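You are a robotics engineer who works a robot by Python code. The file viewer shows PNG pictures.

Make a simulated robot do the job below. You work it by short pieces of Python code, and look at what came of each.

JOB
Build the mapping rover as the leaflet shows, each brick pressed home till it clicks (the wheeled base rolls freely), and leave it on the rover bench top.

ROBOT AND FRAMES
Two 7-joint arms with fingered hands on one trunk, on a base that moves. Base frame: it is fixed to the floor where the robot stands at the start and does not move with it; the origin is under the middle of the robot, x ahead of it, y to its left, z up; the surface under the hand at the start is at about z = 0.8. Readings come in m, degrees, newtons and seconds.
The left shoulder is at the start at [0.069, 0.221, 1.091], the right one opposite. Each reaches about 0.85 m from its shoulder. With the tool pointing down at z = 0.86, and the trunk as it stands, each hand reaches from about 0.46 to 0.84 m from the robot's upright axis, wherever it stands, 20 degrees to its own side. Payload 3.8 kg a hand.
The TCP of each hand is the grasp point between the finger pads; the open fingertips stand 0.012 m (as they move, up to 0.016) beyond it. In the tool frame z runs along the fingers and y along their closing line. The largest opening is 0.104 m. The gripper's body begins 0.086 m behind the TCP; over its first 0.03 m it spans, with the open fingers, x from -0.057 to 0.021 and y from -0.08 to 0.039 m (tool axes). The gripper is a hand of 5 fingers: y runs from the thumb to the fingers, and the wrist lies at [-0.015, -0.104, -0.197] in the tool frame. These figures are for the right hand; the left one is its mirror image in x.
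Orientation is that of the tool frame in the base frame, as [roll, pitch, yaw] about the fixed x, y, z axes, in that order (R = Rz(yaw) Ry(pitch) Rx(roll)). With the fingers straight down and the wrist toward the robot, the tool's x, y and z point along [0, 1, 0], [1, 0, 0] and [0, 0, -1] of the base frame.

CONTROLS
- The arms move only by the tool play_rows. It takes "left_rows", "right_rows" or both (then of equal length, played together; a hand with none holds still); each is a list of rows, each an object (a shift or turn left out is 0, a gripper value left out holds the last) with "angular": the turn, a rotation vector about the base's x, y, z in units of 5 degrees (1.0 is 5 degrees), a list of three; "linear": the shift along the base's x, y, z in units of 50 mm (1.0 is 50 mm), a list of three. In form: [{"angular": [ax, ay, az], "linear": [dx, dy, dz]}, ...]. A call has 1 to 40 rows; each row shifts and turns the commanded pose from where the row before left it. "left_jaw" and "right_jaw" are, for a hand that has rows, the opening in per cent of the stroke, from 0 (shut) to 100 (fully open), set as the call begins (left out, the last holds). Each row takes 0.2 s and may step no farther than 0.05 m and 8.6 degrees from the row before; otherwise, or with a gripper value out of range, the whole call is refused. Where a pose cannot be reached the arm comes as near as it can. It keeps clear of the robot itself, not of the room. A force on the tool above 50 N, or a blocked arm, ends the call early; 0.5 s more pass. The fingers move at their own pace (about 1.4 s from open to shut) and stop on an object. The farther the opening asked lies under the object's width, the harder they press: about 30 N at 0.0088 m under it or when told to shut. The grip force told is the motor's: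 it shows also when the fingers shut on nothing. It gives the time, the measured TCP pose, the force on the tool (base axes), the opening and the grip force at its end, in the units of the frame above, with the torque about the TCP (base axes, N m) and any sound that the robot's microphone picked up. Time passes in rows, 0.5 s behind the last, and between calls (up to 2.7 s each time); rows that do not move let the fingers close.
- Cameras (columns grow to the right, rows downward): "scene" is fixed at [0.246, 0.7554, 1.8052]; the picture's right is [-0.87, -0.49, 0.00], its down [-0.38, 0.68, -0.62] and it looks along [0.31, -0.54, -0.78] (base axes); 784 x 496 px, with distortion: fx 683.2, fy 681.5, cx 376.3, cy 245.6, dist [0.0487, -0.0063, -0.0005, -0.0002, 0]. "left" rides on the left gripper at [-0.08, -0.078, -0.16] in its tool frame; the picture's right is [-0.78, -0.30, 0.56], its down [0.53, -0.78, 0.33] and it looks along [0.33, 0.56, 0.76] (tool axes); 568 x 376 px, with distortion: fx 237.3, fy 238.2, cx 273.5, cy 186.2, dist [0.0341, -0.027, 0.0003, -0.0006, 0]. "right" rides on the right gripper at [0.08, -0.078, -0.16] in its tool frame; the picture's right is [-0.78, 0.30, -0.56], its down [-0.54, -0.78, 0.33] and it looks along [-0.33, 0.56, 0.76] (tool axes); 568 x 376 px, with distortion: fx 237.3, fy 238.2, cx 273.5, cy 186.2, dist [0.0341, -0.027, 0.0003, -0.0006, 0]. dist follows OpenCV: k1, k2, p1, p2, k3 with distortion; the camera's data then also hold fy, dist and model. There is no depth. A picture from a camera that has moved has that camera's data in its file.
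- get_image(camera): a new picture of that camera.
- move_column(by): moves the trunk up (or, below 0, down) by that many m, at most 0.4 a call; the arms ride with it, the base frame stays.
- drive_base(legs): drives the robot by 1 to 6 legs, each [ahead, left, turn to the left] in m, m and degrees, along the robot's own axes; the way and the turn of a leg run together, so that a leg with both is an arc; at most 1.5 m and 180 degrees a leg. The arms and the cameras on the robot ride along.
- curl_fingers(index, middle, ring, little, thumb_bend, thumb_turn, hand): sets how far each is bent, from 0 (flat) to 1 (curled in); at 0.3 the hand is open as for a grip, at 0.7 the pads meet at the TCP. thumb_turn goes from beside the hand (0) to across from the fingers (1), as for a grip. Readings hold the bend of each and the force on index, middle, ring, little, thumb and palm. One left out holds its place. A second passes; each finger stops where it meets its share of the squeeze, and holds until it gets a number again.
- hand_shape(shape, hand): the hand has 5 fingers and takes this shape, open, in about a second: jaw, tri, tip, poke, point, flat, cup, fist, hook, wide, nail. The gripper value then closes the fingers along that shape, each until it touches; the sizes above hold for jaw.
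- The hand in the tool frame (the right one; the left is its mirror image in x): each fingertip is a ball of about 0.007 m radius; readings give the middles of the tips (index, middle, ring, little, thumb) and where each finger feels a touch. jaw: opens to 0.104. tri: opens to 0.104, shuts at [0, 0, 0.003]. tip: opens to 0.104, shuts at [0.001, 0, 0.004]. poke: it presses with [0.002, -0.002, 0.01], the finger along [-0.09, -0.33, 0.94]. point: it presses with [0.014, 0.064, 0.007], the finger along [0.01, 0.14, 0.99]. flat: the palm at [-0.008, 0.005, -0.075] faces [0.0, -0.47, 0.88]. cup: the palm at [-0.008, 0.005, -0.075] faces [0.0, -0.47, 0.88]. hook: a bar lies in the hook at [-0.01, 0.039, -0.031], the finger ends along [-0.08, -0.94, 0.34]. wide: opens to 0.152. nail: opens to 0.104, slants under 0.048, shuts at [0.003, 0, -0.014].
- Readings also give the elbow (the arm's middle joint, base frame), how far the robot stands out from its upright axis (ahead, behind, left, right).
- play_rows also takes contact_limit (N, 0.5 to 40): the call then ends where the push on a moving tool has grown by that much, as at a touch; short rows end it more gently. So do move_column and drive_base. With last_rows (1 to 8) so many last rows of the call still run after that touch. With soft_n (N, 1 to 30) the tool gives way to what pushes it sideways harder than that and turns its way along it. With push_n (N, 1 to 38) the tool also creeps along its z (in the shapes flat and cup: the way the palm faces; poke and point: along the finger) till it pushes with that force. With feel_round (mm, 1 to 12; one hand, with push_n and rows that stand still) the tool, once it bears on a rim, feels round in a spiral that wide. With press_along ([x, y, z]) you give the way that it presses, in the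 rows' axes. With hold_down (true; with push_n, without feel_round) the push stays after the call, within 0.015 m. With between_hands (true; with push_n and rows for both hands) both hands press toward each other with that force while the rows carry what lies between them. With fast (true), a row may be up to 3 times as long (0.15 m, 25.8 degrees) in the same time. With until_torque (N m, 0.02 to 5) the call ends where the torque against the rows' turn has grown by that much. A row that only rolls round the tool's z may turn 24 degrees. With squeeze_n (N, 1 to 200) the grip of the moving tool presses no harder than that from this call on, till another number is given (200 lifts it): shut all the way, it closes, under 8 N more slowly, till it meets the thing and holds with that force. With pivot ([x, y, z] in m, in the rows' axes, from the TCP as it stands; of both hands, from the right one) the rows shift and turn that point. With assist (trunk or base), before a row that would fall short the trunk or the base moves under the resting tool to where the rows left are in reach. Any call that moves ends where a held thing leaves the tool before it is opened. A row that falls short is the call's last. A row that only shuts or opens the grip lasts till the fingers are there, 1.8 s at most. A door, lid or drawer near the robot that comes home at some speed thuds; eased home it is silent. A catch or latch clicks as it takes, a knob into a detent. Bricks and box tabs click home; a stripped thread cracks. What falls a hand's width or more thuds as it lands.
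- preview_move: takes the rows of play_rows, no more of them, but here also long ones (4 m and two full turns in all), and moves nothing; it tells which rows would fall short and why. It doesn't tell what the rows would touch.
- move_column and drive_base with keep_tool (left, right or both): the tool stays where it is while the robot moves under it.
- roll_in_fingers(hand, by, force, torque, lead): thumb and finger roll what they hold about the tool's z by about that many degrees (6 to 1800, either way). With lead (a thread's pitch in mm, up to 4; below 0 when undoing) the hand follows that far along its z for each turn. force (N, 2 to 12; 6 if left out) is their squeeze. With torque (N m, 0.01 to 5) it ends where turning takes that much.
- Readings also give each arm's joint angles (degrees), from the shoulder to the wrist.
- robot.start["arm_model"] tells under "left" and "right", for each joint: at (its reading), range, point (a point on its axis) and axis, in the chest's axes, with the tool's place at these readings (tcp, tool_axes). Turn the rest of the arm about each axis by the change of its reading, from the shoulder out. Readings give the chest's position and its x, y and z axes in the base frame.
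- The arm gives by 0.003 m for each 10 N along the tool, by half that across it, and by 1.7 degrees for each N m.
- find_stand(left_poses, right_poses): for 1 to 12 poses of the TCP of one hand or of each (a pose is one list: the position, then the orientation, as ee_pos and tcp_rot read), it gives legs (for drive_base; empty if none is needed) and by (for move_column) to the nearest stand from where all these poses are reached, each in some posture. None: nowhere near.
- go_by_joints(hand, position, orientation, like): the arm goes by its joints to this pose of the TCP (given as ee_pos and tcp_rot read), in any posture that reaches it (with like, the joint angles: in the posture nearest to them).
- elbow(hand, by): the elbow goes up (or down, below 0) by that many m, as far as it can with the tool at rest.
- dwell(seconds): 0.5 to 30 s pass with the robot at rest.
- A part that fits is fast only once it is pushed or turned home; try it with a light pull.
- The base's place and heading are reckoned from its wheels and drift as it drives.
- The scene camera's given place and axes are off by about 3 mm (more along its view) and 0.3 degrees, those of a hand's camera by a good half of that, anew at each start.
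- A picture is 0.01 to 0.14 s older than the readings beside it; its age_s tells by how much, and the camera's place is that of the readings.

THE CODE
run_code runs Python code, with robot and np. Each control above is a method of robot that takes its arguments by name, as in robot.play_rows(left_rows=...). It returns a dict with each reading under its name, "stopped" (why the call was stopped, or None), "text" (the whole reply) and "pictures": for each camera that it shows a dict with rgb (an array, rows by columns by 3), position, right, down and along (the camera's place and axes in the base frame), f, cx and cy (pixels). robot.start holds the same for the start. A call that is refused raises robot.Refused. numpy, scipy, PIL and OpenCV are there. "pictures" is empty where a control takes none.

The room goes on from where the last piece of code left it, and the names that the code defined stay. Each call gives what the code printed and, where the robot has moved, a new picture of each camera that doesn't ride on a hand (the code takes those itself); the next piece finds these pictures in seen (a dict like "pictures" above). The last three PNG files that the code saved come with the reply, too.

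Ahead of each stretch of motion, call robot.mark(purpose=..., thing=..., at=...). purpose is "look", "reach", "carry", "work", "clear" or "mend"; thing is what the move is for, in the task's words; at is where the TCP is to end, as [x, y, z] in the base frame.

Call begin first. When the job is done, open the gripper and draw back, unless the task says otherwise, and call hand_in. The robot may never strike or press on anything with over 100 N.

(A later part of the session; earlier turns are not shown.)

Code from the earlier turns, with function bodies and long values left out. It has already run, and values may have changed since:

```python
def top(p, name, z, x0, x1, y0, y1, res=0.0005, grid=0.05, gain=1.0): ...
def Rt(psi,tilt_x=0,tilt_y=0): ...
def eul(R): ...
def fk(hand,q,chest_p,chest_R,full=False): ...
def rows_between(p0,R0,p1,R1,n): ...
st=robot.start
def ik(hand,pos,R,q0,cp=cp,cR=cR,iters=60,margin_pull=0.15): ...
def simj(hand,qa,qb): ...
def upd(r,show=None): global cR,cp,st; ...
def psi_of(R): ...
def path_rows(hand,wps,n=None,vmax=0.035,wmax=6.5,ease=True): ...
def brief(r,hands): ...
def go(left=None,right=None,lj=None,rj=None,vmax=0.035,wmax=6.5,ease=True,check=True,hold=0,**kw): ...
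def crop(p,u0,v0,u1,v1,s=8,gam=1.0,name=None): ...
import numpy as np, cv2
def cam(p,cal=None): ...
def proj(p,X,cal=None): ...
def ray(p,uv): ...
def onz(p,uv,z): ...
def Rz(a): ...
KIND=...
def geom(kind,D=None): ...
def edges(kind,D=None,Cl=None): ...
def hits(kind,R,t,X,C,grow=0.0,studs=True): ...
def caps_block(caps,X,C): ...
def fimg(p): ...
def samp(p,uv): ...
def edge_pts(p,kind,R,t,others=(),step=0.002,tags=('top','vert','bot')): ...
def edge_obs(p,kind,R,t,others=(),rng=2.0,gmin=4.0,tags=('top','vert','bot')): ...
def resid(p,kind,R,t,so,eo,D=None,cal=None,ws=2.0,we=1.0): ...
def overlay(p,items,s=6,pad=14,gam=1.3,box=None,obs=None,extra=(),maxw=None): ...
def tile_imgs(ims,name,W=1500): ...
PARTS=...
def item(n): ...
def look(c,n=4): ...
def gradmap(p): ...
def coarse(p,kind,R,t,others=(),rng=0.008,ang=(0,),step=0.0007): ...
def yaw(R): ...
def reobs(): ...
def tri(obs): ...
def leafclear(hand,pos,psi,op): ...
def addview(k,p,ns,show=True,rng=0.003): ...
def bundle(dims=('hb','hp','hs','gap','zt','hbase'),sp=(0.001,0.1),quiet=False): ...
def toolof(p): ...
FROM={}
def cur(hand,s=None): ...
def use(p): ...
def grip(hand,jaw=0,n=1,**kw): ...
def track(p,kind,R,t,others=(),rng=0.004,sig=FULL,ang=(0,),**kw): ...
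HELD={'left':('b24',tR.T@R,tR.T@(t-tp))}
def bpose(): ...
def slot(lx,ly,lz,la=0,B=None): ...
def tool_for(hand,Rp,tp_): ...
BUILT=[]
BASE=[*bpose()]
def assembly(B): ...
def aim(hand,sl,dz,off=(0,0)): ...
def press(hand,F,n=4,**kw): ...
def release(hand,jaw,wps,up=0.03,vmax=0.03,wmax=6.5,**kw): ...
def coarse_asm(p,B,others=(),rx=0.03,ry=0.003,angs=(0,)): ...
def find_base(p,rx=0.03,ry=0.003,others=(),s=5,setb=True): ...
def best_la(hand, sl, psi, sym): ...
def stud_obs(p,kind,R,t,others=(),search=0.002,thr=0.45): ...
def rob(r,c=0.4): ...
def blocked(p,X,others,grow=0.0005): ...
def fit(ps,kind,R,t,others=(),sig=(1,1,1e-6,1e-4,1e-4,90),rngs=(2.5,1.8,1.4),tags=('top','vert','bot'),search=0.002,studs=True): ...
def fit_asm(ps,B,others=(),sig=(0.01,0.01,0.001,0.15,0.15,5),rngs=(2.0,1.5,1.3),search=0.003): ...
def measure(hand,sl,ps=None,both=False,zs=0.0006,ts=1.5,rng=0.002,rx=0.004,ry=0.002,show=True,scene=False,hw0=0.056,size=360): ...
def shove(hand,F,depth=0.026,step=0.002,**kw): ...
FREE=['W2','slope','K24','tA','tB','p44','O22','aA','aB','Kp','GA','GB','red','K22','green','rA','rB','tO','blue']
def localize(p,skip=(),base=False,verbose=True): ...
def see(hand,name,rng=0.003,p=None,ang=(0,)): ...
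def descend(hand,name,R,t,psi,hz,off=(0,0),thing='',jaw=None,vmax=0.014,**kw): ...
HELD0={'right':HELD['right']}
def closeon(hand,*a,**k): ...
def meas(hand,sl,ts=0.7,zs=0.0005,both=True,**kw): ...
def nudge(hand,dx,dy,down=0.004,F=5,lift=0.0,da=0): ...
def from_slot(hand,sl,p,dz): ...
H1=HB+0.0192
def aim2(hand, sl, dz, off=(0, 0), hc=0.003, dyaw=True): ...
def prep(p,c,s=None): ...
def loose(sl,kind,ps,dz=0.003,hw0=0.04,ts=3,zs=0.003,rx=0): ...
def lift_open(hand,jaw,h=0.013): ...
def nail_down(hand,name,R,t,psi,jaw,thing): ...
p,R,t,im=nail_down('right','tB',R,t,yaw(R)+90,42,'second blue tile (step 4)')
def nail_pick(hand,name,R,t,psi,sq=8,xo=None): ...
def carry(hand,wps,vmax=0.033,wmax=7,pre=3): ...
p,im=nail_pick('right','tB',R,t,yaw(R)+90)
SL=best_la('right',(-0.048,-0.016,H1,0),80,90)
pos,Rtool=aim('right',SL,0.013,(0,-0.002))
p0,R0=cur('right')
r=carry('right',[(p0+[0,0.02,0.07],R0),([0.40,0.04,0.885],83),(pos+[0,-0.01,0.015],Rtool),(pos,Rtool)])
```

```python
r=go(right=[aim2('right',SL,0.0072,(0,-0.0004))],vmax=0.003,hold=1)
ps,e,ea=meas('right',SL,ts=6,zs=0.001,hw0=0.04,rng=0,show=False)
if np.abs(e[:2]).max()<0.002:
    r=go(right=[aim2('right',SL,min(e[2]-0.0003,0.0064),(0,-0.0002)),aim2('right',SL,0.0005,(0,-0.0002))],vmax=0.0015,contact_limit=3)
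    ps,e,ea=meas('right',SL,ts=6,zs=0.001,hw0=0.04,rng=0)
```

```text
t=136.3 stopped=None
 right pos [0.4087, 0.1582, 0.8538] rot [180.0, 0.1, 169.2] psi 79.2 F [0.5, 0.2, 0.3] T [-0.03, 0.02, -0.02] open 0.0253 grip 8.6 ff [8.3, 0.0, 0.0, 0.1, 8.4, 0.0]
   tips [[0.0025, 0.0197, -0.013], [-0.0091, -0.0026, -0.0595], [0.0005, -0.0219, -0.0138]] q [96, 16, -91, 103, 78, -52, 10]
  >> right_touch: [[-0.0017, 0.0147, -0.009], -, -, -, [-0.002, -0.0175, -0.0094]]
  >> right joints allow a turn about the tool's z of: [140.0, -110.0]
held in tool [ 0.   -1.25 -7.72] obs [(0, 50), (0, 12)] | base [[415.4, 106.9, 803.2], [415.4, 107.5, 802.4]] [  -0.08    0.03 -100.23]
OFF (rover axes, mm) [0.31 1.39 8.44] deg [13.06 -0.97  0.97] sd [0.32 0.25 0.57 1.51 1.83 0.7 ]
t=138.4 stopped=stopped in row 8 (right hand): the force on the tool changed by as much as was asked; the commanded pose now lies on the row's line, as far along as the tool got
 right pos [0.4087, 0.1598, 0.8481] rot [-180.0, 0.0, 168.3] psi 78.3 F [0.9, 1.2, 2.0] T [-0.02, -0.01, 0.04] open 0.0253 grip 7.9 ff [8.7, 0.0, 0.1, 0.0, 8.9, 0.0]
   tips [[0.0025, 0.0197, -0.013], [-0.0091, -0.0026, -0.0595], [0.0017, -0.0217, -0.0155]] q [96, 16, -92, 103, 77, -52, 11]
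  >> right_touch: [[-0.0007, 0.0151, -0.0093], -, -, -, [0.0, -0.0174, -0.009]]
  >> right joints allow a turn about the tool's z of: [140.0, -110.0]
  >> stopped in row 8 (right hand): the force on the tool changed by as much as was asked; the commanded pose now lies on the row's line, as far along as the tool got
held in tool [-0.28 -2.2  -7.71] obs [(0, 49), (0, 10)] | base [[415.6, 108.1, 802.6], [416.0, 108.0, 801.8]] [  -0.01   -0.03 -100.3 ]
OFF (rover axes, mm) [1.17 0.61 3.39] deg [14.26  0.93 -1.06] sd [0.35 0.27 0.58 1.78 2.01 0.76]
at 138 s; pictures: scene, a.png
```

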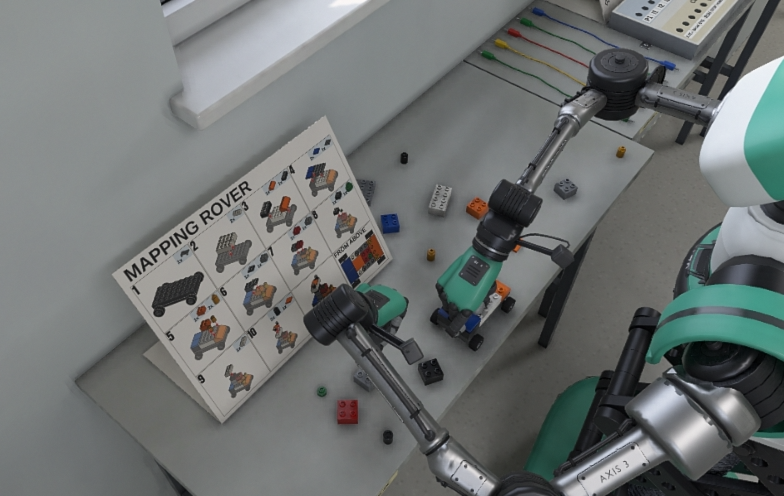

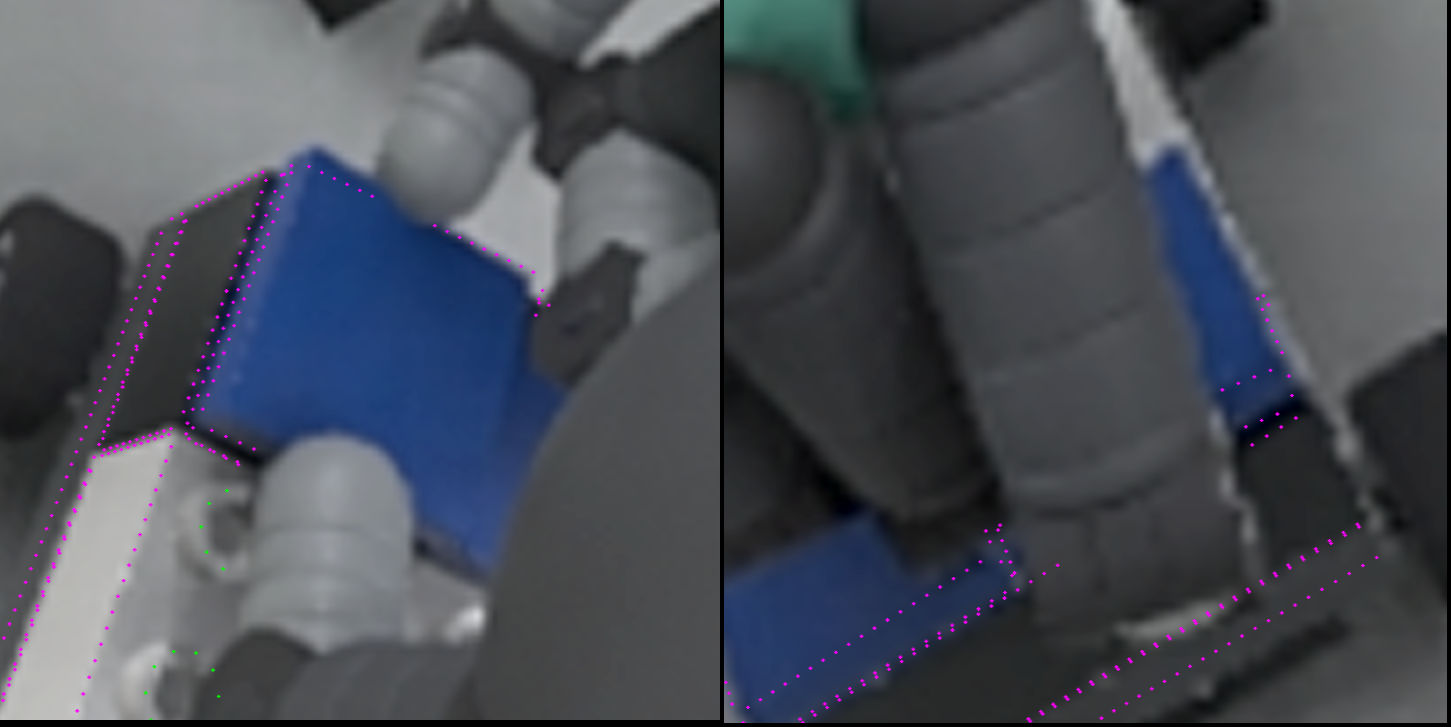

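```python
from_slot('right',SL,ps[0],0.003)
ps,e,ea=measure('right',SL,ps,ts=6,zs=0.001,rng=0,rx=0,bs=0.0008,hw0=0.04)
uv=proj(ps[0],slot(*SL,B=BASE)[1])[0]
tile_imgs([crop(ps[0],uv[0]-45,uv[1]-50,uv[0]+55,uv[1]+50,8,1.6)],'b.png')
```

```text
held in tool [ 0.34 -0.94 -7.07] obs [(0, 47), (0, 9)] | base [[415.5, 108.2, 802.6], [415.9, 108.3, 801.9]] [  -0.03   -0.01 -100.31]
OFF (rover axes, mm) [-0.1   0.04  2.65] deg [ 0.41  1.06 -0.13] sd [0.32 0.27 0.56 1.32 1.6  0.68]
at 138 s; pictures: a.png, b.png
```

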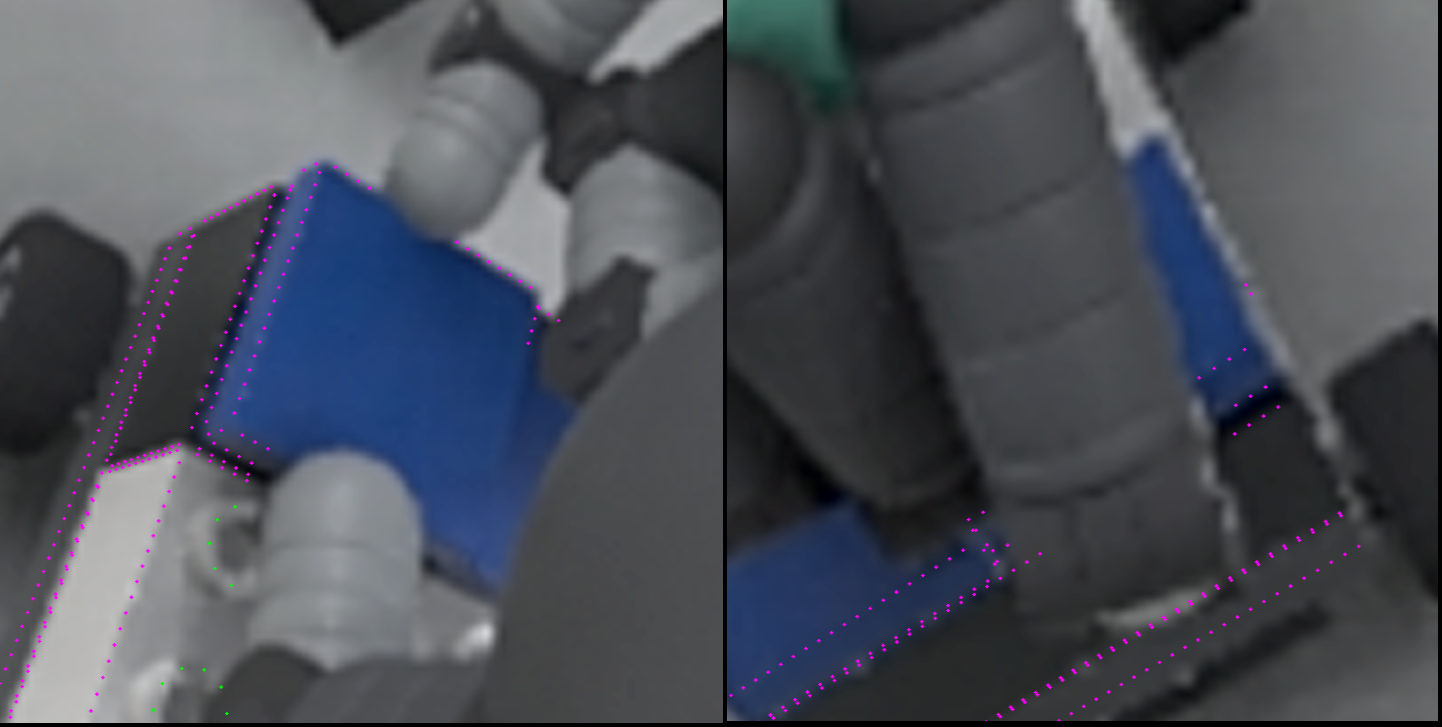

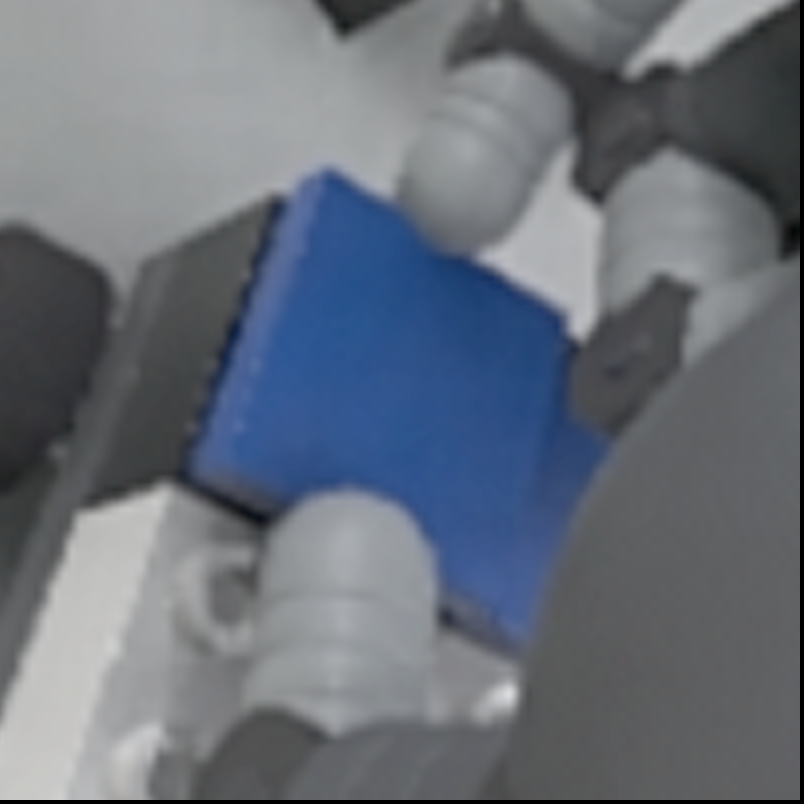

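```python
robot.mark(purpose='work',thing='press the second blue tile home (step 4)',at=list(map(float,cur('right')[0]+[0,0,0.004])))
r=lift_open('right',37)
ps,e,ea=loose(SL,'t22',[look('right'),look('left')])
def tip_press(hand,pt,F,depth=0.027,step=0.003):
    # pt: world point (x,y) to press; closed tips lie at about (+-0.003,-0.002) in the tool frame
    p0,R0=cur(hand); o=R0@np.array([0.003 if hand=='right' else -0.003,-0.002,0]); d=np.r_[pt[:2]-(p0+o)[:2],0]
    r=upd(robot.play_rows(**{hand+'_rows':[{'linear':list(map(float,d/0.1))}]*2+[{'linear':[0,0,0]}]*2,hand+'_jaw':0},squeeze_n=12)); brief(r,[hand])
    return shove(hand,F,depth,step)
if np.abs(e[:2]).max()<0.0007 and e[2]<0.0036 and np.abs(ea).max()<3:
    r=tip_press('right',slot(-0.046,-0.016,0,B=BASE)[1],20)
    ps,e,ea=loose(SL,'t22',[look('right'),look('left')],dz=0 if 'click' in r['text'] else 0.003)
```

```text
t=140.4 stopped=None
 right pos [0.408, 0.1593, 0.8617] rot [179.9, 0.0, 168.2] psi 78.2 F [0.6, -0.1, -0.3] T [0.0, 0.02, -0.02] open 0.0381 grip 0.1 ff [0.0, 0.1, 0.0, 0.0, 0.0, 0.0]
   tips [[0.0008, 0.0262, -0.0129], [-0.0082, -0.0037, -0.0466], [0.0025, -0.0265, -0.0157]] q [96, 16, -90, 103, 78, -53, 11]
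  >> right joints allow a turn about the tool's z of: [140.0, -110.0]
held in tool [ 0.28 -0.64  6.39] obs [(0, 57), (0, 5)] | base [[415.6, 106.5, 803.0], [416.0, 106.6, 801.8]] [  -0.07    0.02 -100.5 ]
OFF (rover axes, mm) [-0.33  0.19  2.45] deg [ 0.24  0.34 -0.02] sd [0.29 0.27 0.54 1.25 1.37 0.69]
t=141.7 stopped=None
 right pos [0.4111, 0.1566, 0.8605] rot [-180.0, 0.0, 168.2] psi 78.2 F [0.3, 1.1, 0.5] T [0.02, 0.0, 0.04] open 0.0102 grip 0.0 ff [0.0, 0.1, 0.0, 0.0, 0.0, 0.1]
   tips [[0.004, 0.0094, -0.0128], [-0.0082, -0.0037, -0.0466], [0.0023, -0.0162, -0.0145]] q [96, 16, -90, 103, 78, -53, 11]
  >> left_mean force: [0.03, 0.01, 0.23]
  >> right_mean force: [0.28, 0.08, -0.31]
  >> right joints allow a turn about the tool's z of: [140.0, -110.0]
t=144.2 stopped=stopped in row 9 (right hand): the force on the tool changed by as much as was asked; the commanded pose now lies on the row's line, as far along as the tool got
 right pos [0.4119, 0.1578, 0.8493] rot [179.9, 0.0, 168.2] psi 78.2 F [0.8, -0.1, 2.8] T [0.04, 0.03, -0.02] open 0.0 grip 12.0 ff [0.0, 0.0, 0.0, 0.0, 0.0, 0.1]
   tips [[0.0038, 0.0029, -0.0146], [-0.0071, -0.0022, -0.0594], [0.0018, -0.0069, -0.0154]] q [95, 16, -91, 102, 77, -52, 11]
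  >> right joints allow a turn about the tool's z of: [140.0, -110.0]
  >> heard: click
  >> stopped in row 9 (right hand): the force on the tool changed by as much as was asked; the commanded pose now lies on the row's line, as far along as the tool got
held in tool [ 2.33 -0.51 -1.47] obs [(0, 52), (0, 16)] | base [[415.8, 107.6, 802.9], [416.1, 108.0, 801.7]] [  -0.08   -0.04 -100.47]
OFF (rover axes, mm) [-0.38  0.2  -1.54] deg [-1.75  3.75  1.  ] sd [0.37 0.31 0.58 1.37 1.82 0.84]
at 144 s; pictures: scene, a.png
```

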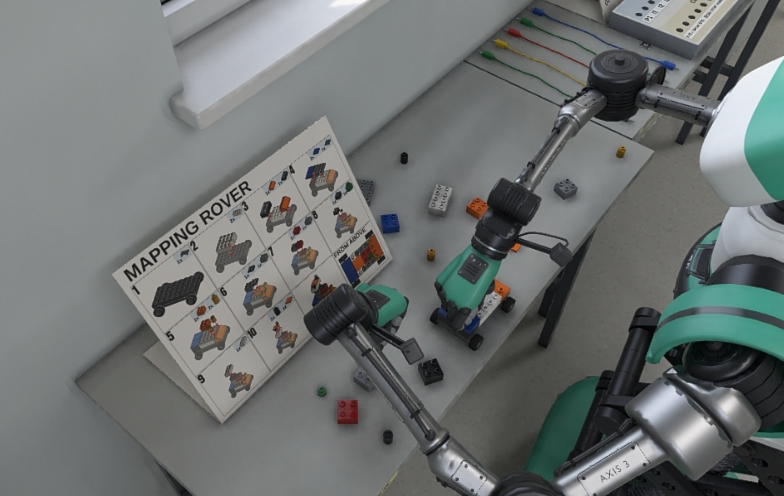

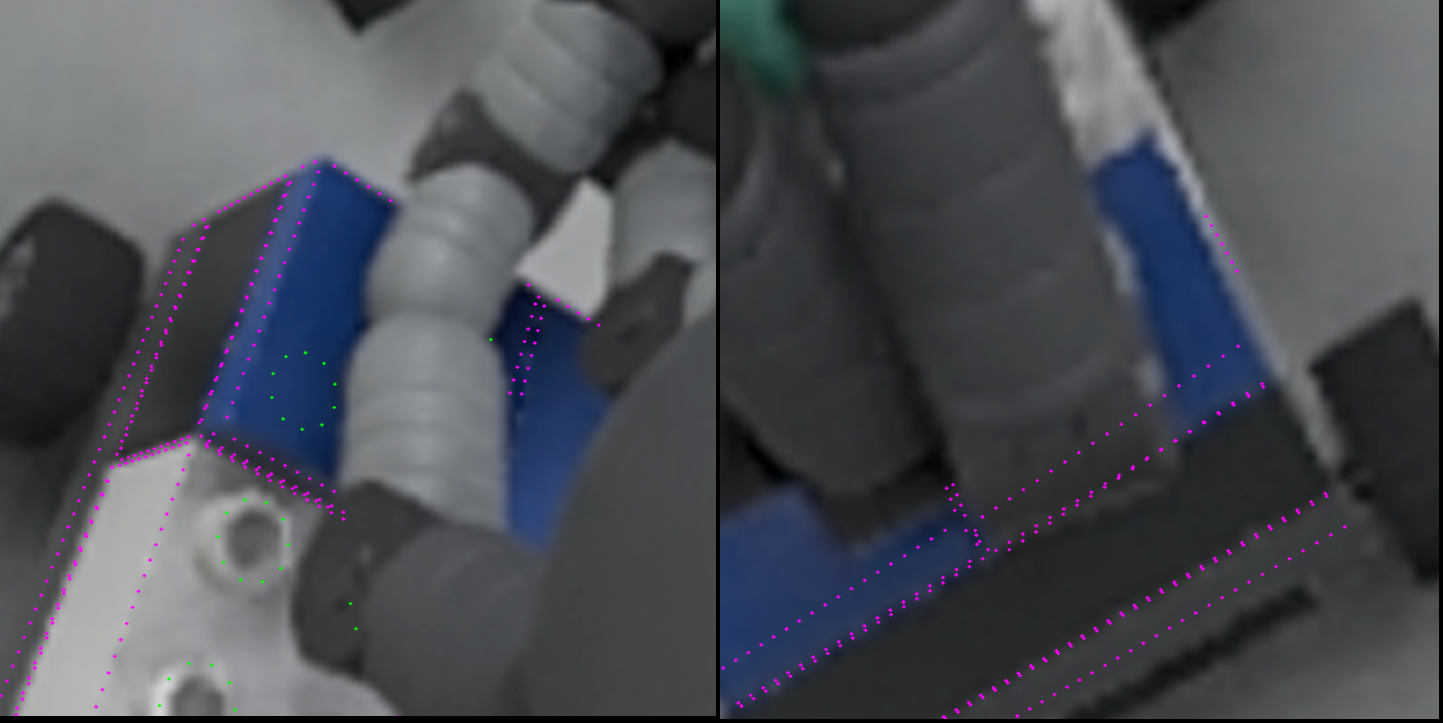

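```python
BUILT.append(('tB','t22',-0.048,-0.016,H1,0))
kd,R,t=item('p44'); p0,R0=cur('right')
robot.mark(purpose='reach',thing='grey 4x4 plate (step 4)',at=[float(t[0]),float(t[1]),0.805])
r=go(right=[(p0+[0,-0.001,0.028],R0),([0.46,0.03,0.895],62),([0.58,-0.065,0.885],32),([t[0]-0.015,t[1]-0.006,0.85],21),([t[0],t[1],0.83],yaw(R))],rj=70,vmax=0.036,hold=1,squeeze_n=200)
p,R,t,im=see('right','p44'); print(st['right_bend'])
tile_imgs([im,crop(p,180,130,380,376,3,1.3),find_base(look('left'),0.004)],'a.png',1900)
```

```text
t=148.4 stopped=None
 right pos [0.7327, -0.0439, 0.8271] rot [-179.5, -0.2, 109.4] psi 19.4 F [0.1, 0.1, -0.1] T [0.0, 0.0, 0.03] open 0.0722 grip 0.0 ff [0.0, 0.1, 0.0, 0.0, 0.1, 0.0]
   tips [[-0.0005, 0.0435, 0.0043], [-0.0093, -0.0035, -0.0473], [-0.0003, -0.0438, 0.0034]] q [93, 12, -87, 48, 71, -51, 20]
  >> right joints allow a turn about the tool's z of: [50.0, -30.0]
loc ['blue'] [ 0.47 -0.73 -0.25 -0.04 -0.03  0.01] sd [0.32 0.32 0.5 ]
p44 shift [-2.2  3.9] -1.4 (0.19, [0], [70]) in tool [ 5.4  2.3 24.5] psi 19.5
[0.42, 0.93, 0.95, 0.96, 0.42, 1.0]
left base [415.6 108.4 801. ] [   0.05    0.1  -100.34] (0.1, 20, 308) moved [-0.7 -0.4 -1.9]
at 148 s; pictures: scene, a.png
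```

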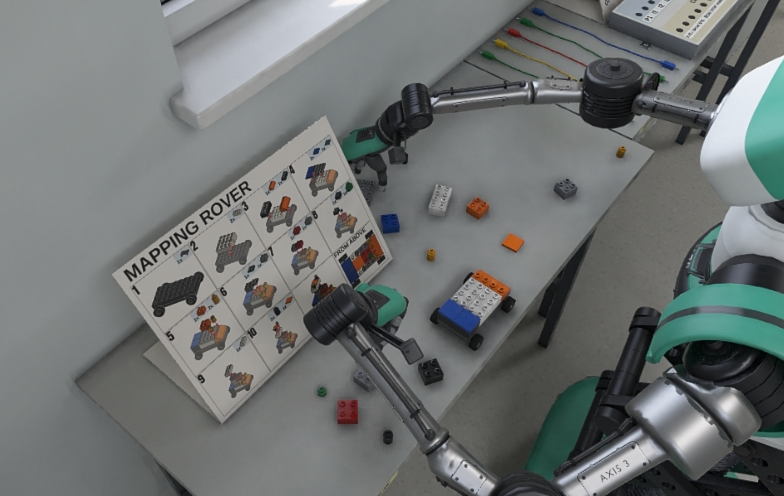

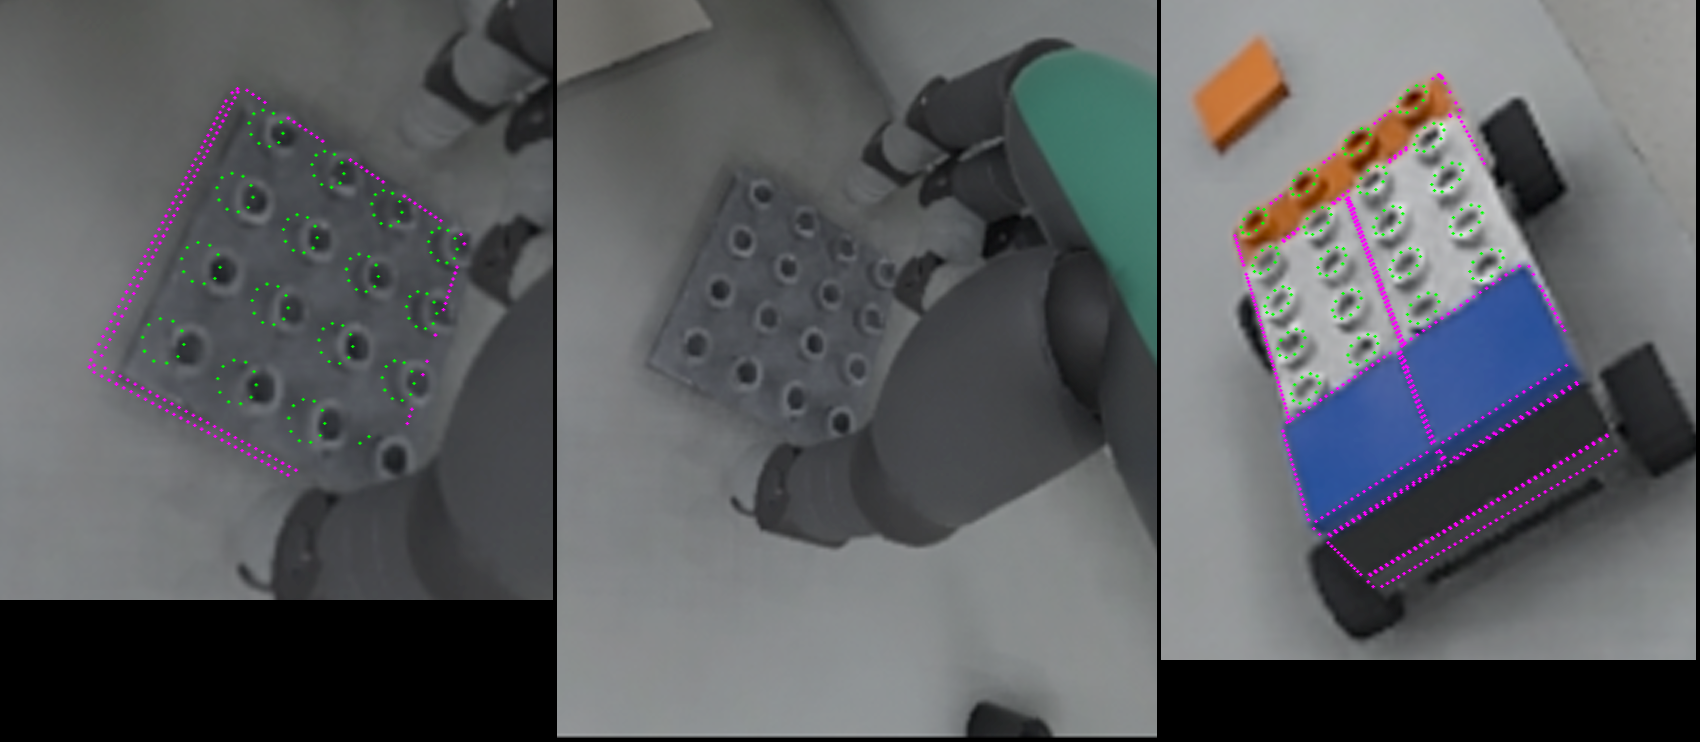

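```python
def see(hand,name,rng=0.003,p=None,ang=(0,)):
    p=p or look(hand); localize(p,[name]); kd,R,t=item(name); c=[]
    if KIND[kd][3]!='tile':
        c.append(fit(p,kd,R,t,search=0.004,rngs=(2.2,1.6,1.4)))
    if not c or c[0][3][1][0]<min(3,len(geom(kd)[0])): c.append(track(p,kd,R,t,rng=rng,sig=None,ang=ang))
    R,t,O,q=max(c[::-1],key=lambda v:v[3][1][0]); tp,tR=toolof(p); use(p)
    print(name,'shift',np.round((t[:2]-PARTS[name][1:3])*1e3,1),round(yaw(R)-PARTS[name][3],1),q,'in tool',np.round(tR.T@(t-tp)*1e3,1),'psi',round(psi_of(tR),1))
    return p,R,t,overlay(p,[(kd,R,t)],s=5,pad=20,maxw=600)
def tips_overlay(p,s=7,box=None,idx=(0,4)):
    tp,tR=toolof(p); c=proj(p,tp+tR@[0,0,-0.01])[0]; box=box or (int(c[0]-50),int(c[1]-55),int(c[0]+50),int(c[1]+55))
    im=np.ascontiguousarray(crop(p,*box,s,1.6))
    for i in idx:
        X=tp+tR@p['tips'][i]; d=X-cam(p)[0]; d/=np.linalg.norm(d); a=np.cross(d,[0,0,1]); a/=np.linalg.norm(a); b=np.cross(d,a)
        for th in np.linspace(0,2*np.pi,30): 
            q=(proj(p,X+0.007*(a*np.cos(th)+b*np.sin(th)))[0]-box[:2])*s; cv2.circle(im,(int(q[0]),int(q[1])),1,(255,255,0),-1)
    return im
p,R,t,im=see('right','p44',p=p)
Rg=Rt(yaw(R)); g=t-Rg[:,0]*0.002+Rg[:,1]*0.001
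p0,R0=cur('right')
rows=path_rows('right',[(np.r_[g[:2],p0[2]],Rg)],3)
FROM['right']=(st['t'],(np.r_[g[:2],p0[2]],Rg)); rows+=path_rows('right',[(g+[0,0,0.009],Rg)],4)+[{'linear':[0,0,0]}]
r=upd(robot.play_rows(right_rows=rows,right_jaw=21)); brief(r,['right'])
p,R,t,im=see('right','p44'); tile_imgs([im,tips_overlay(p)],'a.png')
```

```text
p44 shift [0.6 0.1] 0.1 (0.13, [13], [96]) in tool [ 0.9  3.6 24.5] psi 19.5
t=150.5 stopped=None
 right pos [0.7379, -0.0426, 0.8098] rot [-179.9, -0.2, 110.2] psi 20.2 F [1.4, 0.6, 0.0] T [0.01, 0.01, -0.03] open 0.0215 grip 0.1 ff [0.0, 0.1, 0.0, 0.0, 0.0, 0.0]
   tips [[0.0034, 0.018, -0.014], [-0.0093, -0.0035, -0.0473], [0.0021, -0.0179, -0.0148]] q [92, 11, -86, 44, 71, -48, 17]
  >> right joints allow a turn about the tool's z of: [50.0, -20.0]
loc ['blue'] [ 0.12  0.77 -0.38  0.05 -0.    0.02] sd [0.29 0.29 0.44]
p44 shift [0.6 0.3] 0.5 (0.09, [9], [81]) in tool [ 1.6 -1.9  8.1] psi 20.0
at 150 s; pictures: scene, a.png
```

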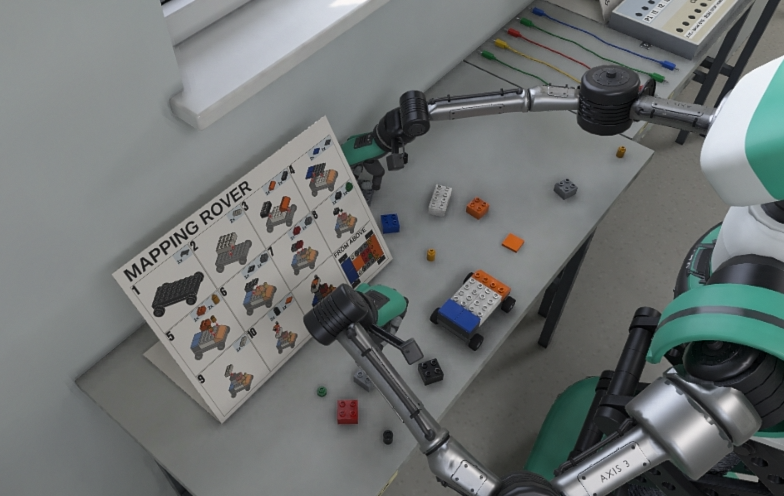

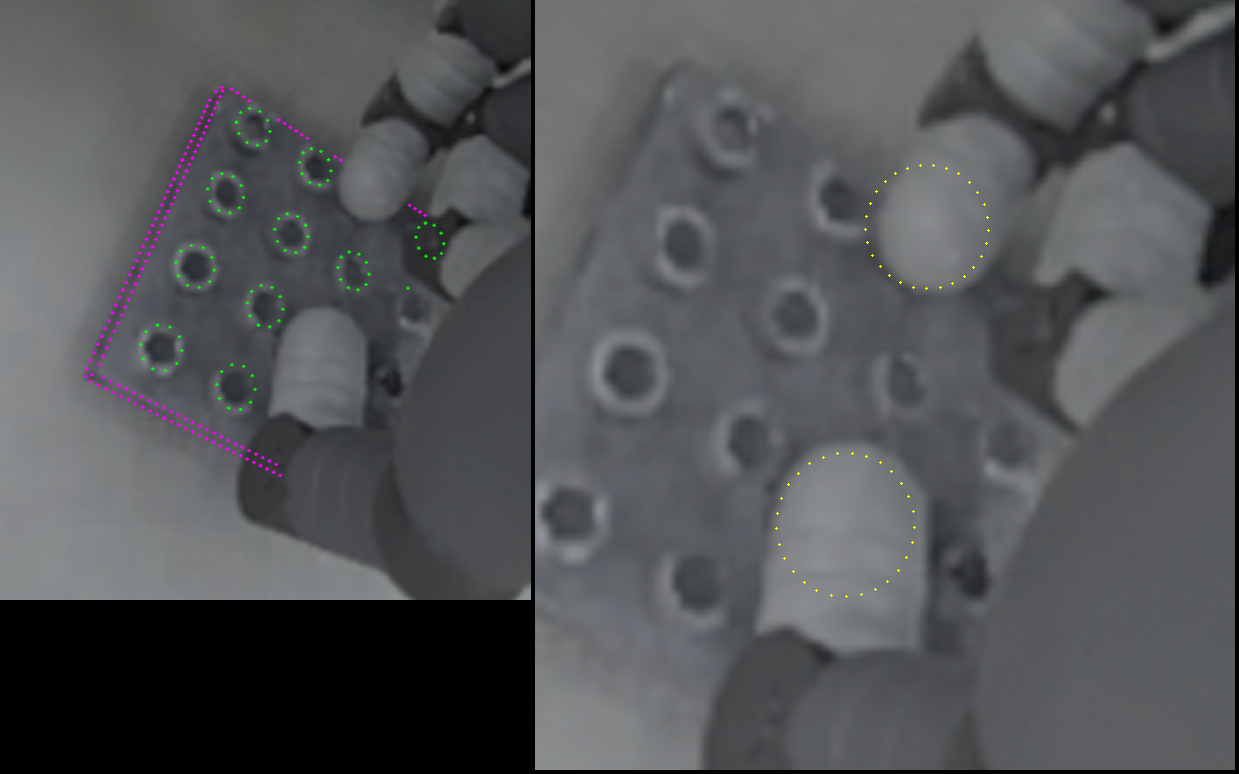

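```python
Rg=Rt(yaw(R)); g=t-Rg[:,0]*0.002
r=go(right=[(g+[0,0,0.006],Rg),(g+[0,0,-0.004],Rg)],vmax=0.002,contact_limit=3,ease=False)
p,R,t,im=see('right','p44'); tile_imgs([im,tips_overlay(p)],'a.png')
```

```text
t=152.6 stopped=stopped in row 7 (right hand): the force on the tool changed by as much as was asked; the commanded pose now lies on the row's line, as far along as the tool got
 right pos [0.7381, -0.0442, 0.8018] rot [180.0, -0.2, 110.2] psi 20.2 F [0.9, -0.5, 1.1] T [-0.01, -0.05, 0.05] open 0.0214 grip 0.1 ff [1.2, 0.0, 0.0, 0.1, 0.1, 0.0]
   tips [[0.0034, 0.018, -0.014], [-0.0093, -0.0035, -0.0473], [0.0024, -0.019, -0.0151]] q [91, 11, -86, 44, 71, -48, 17]
  >> right_touch: [[-0.0018, 0.0215, -0.0081], -, -, -, -]
  >> right joints allow a turn about the tool's z of: [50.0, -20.0]
  >> stopped in row 7 (right hand): the force on the tool changed by as much as was asked; the commanded pose now lies on the row's line, as far along as the tool got
loc ['blue'] [-0.28 -0.35 -0.02 -0.02  0.03  0.01] sd [0.28 0.28 0.4 ]
p44 shift [0.3 0.3] -0.0 (0.06, [8], [78]) in tool [ 3.4 -1.2  0.6] psi 20.1
at 153 s; pictures: scene, a.png
```

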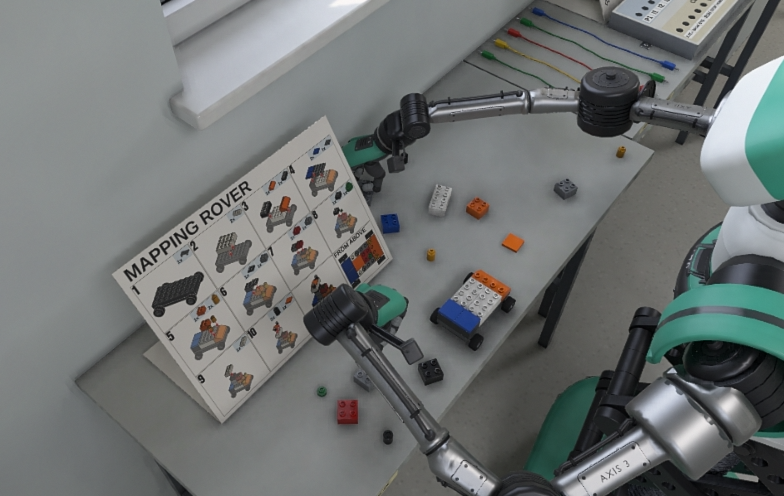

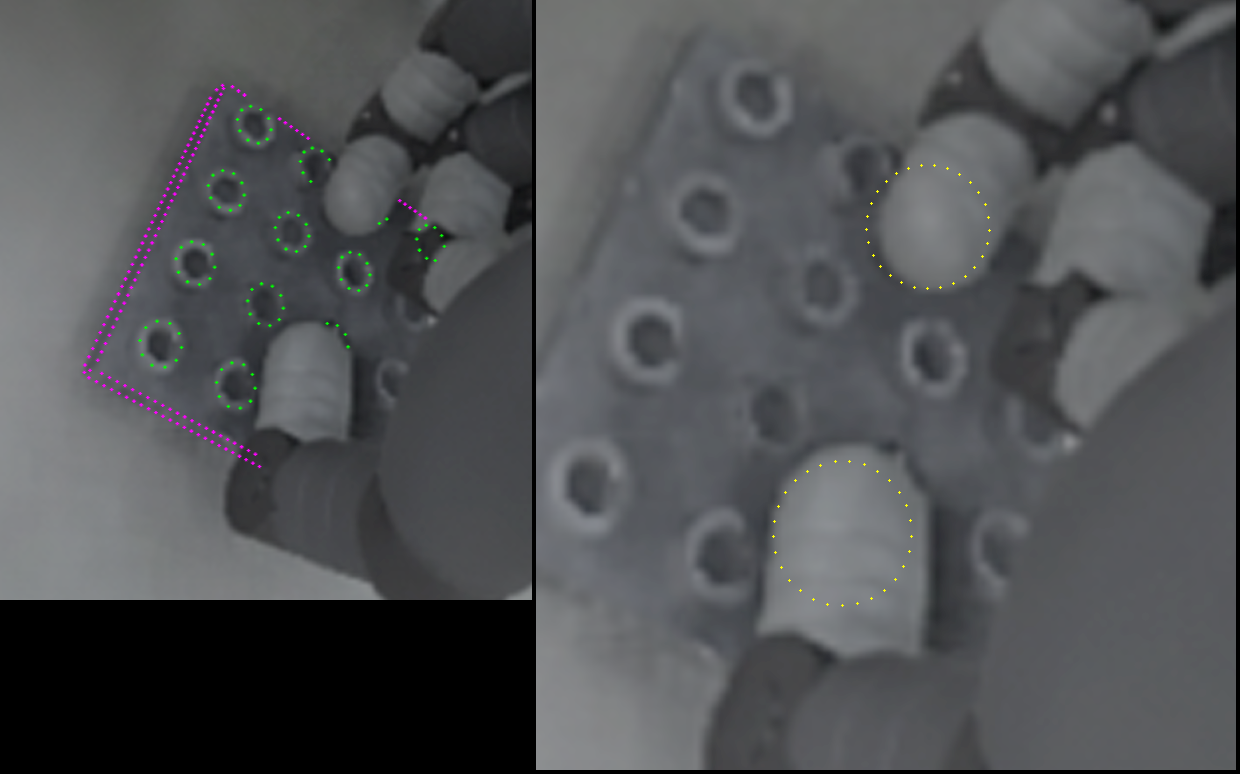

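```python
r=grip('right',0,n=3,squeeze_n=9,push_n=3)
p,R,t,im=see('right','p44'); tile_imgs([im,tips_overlay(p)],'a.png')
```

```text
t=154.1 stopped=None
 right pos [0.737, -0.0437, 0.8012] rot [-179.9, -0.2, 110.2] psi 20.2 F [0.3, -0.8, 2.9] T [0.0, 0.06, 0.04] open 0.0162 grip 5.4 ff [6.9, 0.0, 0.1, 0.1, 8.7, 0.1]
   tips [[0.003, 0.0154, -0.0126], [-0.0085, -0.0032, -0.0549], [0.0019, -0.0157, -0.015]] q [91, 11, -86, 43, 71, -48, 17]
  >> left_mean force: [0.01, -0.2, -0.1]
  >> right_mean force: [-0.29, -0.36, 2.4]
  >> right_touch: [[0.0036, 0.011, -0.0069], -, -, -, [0.0052, -0.0106, -0.0075]]
  >> right joints allow a turn about the tool's z of: [50.0, -20.0]
loc ['blue'] [-0.75  0.55 -0.84  0.04  0.05  0.01] sd [0.28 0.28 0.4 ]
p44 shift [1.1 0.4] -1.1 (0.1, [8], [74]) in tool [2.9 0.2 0.2] psi 20.2
at 154 s; pictures: scene, a.png
```

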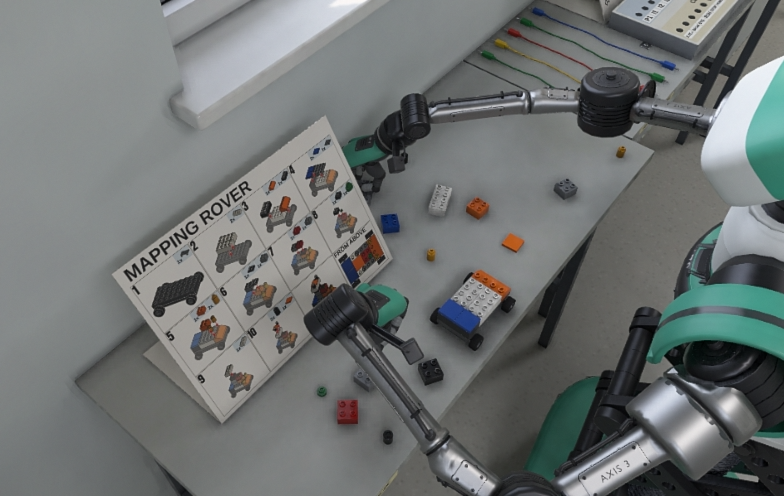

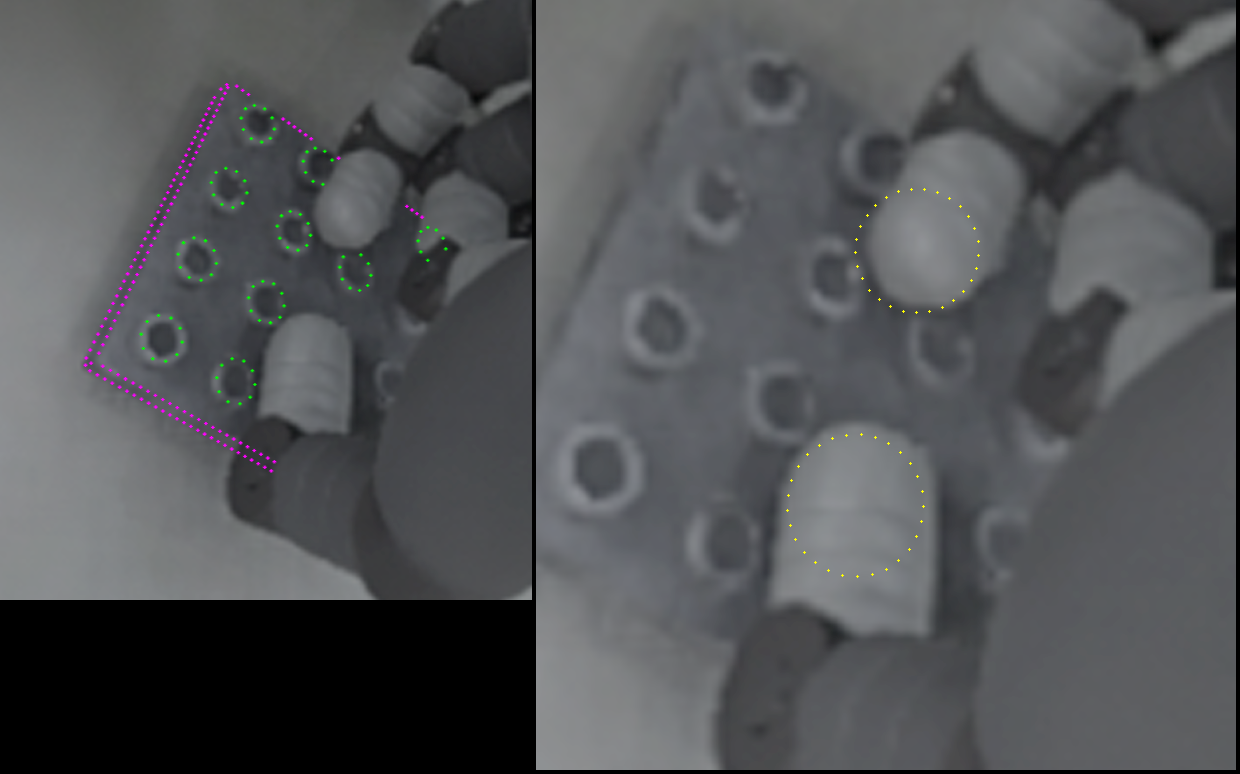

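```python
tp,tR=toolof(p); HELD['right']=HELD0['right']=('p44',tR.T@R,tR.T@(t-tp)); FREE.remove('p44')
SL=best_la('right',(0,0,H1,0),-10,90); print(SL)
robot.mark(purpose='carry',thing='grey 4x4 plate onto the white bricks (step 4)',at=list(map(float,aim('right',SL,0.003)[0])))
r=upd(robot.play_rows(right_rows=[{'linear':[0,0,0.12]},{'linear':[0,0,0.16]},{'linear':[0,0,0.16]}])); brief(r,['right'])
p=look('right'); tp,tR=toolof(p); k,Rh,th=HELD['right']
Rw,tw,O,q=fit(p,k,tR@Rh,tp+tR@th,sig=(0.003,0.003,0.002,5,5,5),search=0.003); print(np.round(tR.T@(tw-tp)*1e3,1),eul(Rw),q); use(p)
tile_imgs([overlay(p,[(k,Rw,tw)],s=5,pad=20)],'a.png')
```

```text
(0, 0, 0.051199999999999996, 90)
t=155.2 stopped=stopped in row 3 (right hand): the held thing left the tool; the commanded pose is now the measured one
 right pos [0.7378, -0.0431, 0.8078] rot [-179.9, -0.2, 110.2] psi 20.2 F [0.1, -0.4, -0.3] T [0.01, 0.0, 0.05] open 0.0032 grip 0.0 ff [0.1, 0.0, 0.0, 0.0, 0.0, 0.0]
   tips [[0.0039, 0.0075, -0.0141], [-0.0087, -0.0042, -0.0472], [0.0026, -0.0103, -0.0151]] q [91, 11, -85, 44, 70, -48, 18]
  >> right joints allow a turn about the tool's z of: [50.0, -20.0]
  >> stopped in row 3 (right hand): the held thing left the tool; the commanded pose is now the measured one
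[2.9 1.4 0. ] [-3.53977379  0.79170592 19.72231883] (0.12, [0], [65])
at 155 s; pictures: scene, a.png
```

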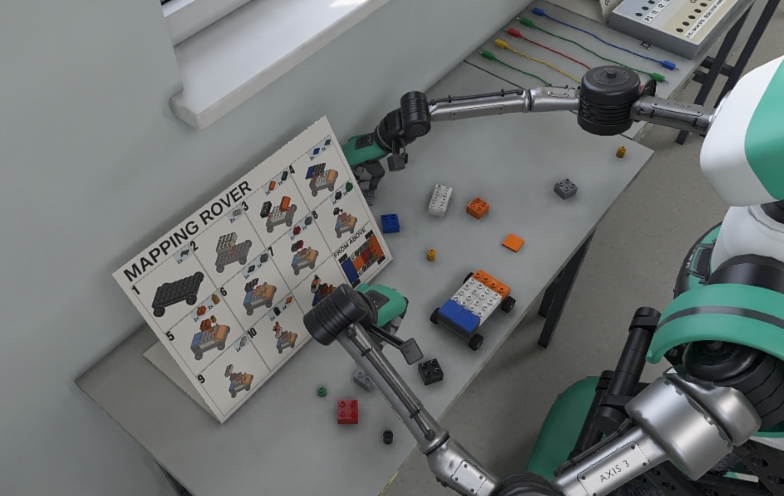

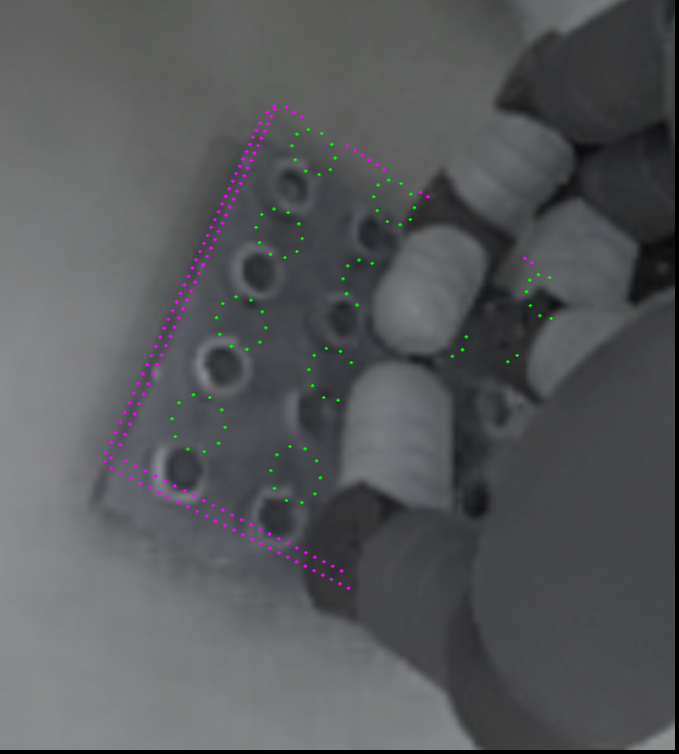

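```python
FREE.append('p44'); FROM.clear()
robot.mark(purpose='mend',thing='grey 4x4 plate: grip anew by its edges',at=[0.736,-0.04,0.815])
p0,R0=cur('right')
r=go(right=[(p0+[0,0,0.023],R0)],vmax=0.012)
r=upd(robot.hand_shape(shape='tri',hand='right'))
p,R,t,im=see('right','p44')
PARTS['p44'][1:]=[t[0],t[1],yaw(R)]
Rg=Rt(yaw(R),0.3)
r=go(right=[(t+[0,0,0.019],Rg)],rj=70,vmax=0.004,hold=1,squeeze_n=200)
p,R,t,im=see('right','p44')
r=go(right=[(t+[0,0,0.015],Rg),(t+[0,0,0.006],Rg)],vmax=0.002,contact_limit=4,ease=False)
p,R,t,im=see('right','p44'); tile_imgs([im,tips_overlay(p,5,(200,140,340,330),(0,1,4))],'a.png')
```

```text
t=156.5 stopped=None
 right pos [0.7376, -0.043, 0.8305] rot [180.0, -0.2, 110.2] psi 20.2 F [-0.2, -0.2, 0.7] T [-0.03, -0.02, -0.03] open 0.0003 grip 9.0 ff [0.0, 0.1, 0.0, 0.0, 0.1, 0.1]
   tips [[0.0037, 0.0026, -0.0141], [-0.0082, -0.0048, -0.0547], [0.0034, -0.0065, -0.0158]] q [93, 12, -84, 46, 70, -51, 18]
  >> right joints allow a turn about the tool's z of: [50.0, -20.0]
loc ['blue'] [ 0.35 -0.62 -0.31 -0.04 -0.02  0.01] sd [0.33 0.33 0.53]
p44 shift [-1.4 -0.8] 1.9 (0.12, [14], [95]) in tool [ 1.5 -2.8 29.2] psi 20.2
t=159.4 stopped=None
 right pos [0.7351, -0.0445, 0.8194] rot [-179.5, 0.2, 111.7] psi 21.7 F [-0.3, 0.1, 1.0] T [0.02, 0.01, 0.0] open 0.0722 grip 0.1 ff [0.0, 0.0, 0.0, 0.0, 0.0, 0.0]
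   tips [[0.0081, 0.0435, 0.0045], [-0.0087, 0.0429, 0.0031], [0.0, -0.0442, 0.0034]] q [92, 12, -84, 46, 71, -50, 16]
  >> right joints allow a turn about the tool's z of: [50.0, -20.0]
loc ['blue'] [ 0.26 -0.8  -0.61 -0.05 -0.01 -0.02] sd [0.31 0.31 0.49]
p44 shift [-0.1 -0.2] -0.1 (0.1, [12], [95]) in tool [ 1.5  0.1 19. ] psi 21.6
t=161.6 stopped=stopped in row 7 (right hand): the force on the tool changed by as much as was asked; the commanded pose now lies on the row's line, as far along as the tool got
 right pos [0.7345, -0.0415, 0.8125] rot [179.6, 0.1, 111.7] psi 21.7 F [-0.6, -0.7, 2.4] T [0.02, -0.05, -0.01] open 0.0726 grip 0.0 ff [0.1, 2.0, 0.1, 0.1, 0.1, 0.1]
   tips [[0.0081, 0.0435, 0.0045], [-0.0088, 0.0434, 0.0037], [-0.0001, -0.0453, 0.0025]] q [91, 12, -84, 46, 70, -49, 16]
  >> right_touch: [-, [-0.0115, 0.0436, 0.0118], -, -, -]
  >> right joints allow a turn about the tool's z of: [50.0, -20.0]
  >> stopped in row 7 (right hand): the force on the tool changed by as much as was asked; the commanded pose now lies on the row's line, as far along as the tool got
loc ['blue'] [-0.05 -0.51 -1.34 -0.03  0.01 -0.02] sd [0.29 0.3  0.48]
p44 shift [ 0.3 -0. ] -0.0 (0.09, [10], [89]) in tool [-1.3 -0.7 10.7] psi 21.7
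at 162 s; pictures: scene, a.png
```

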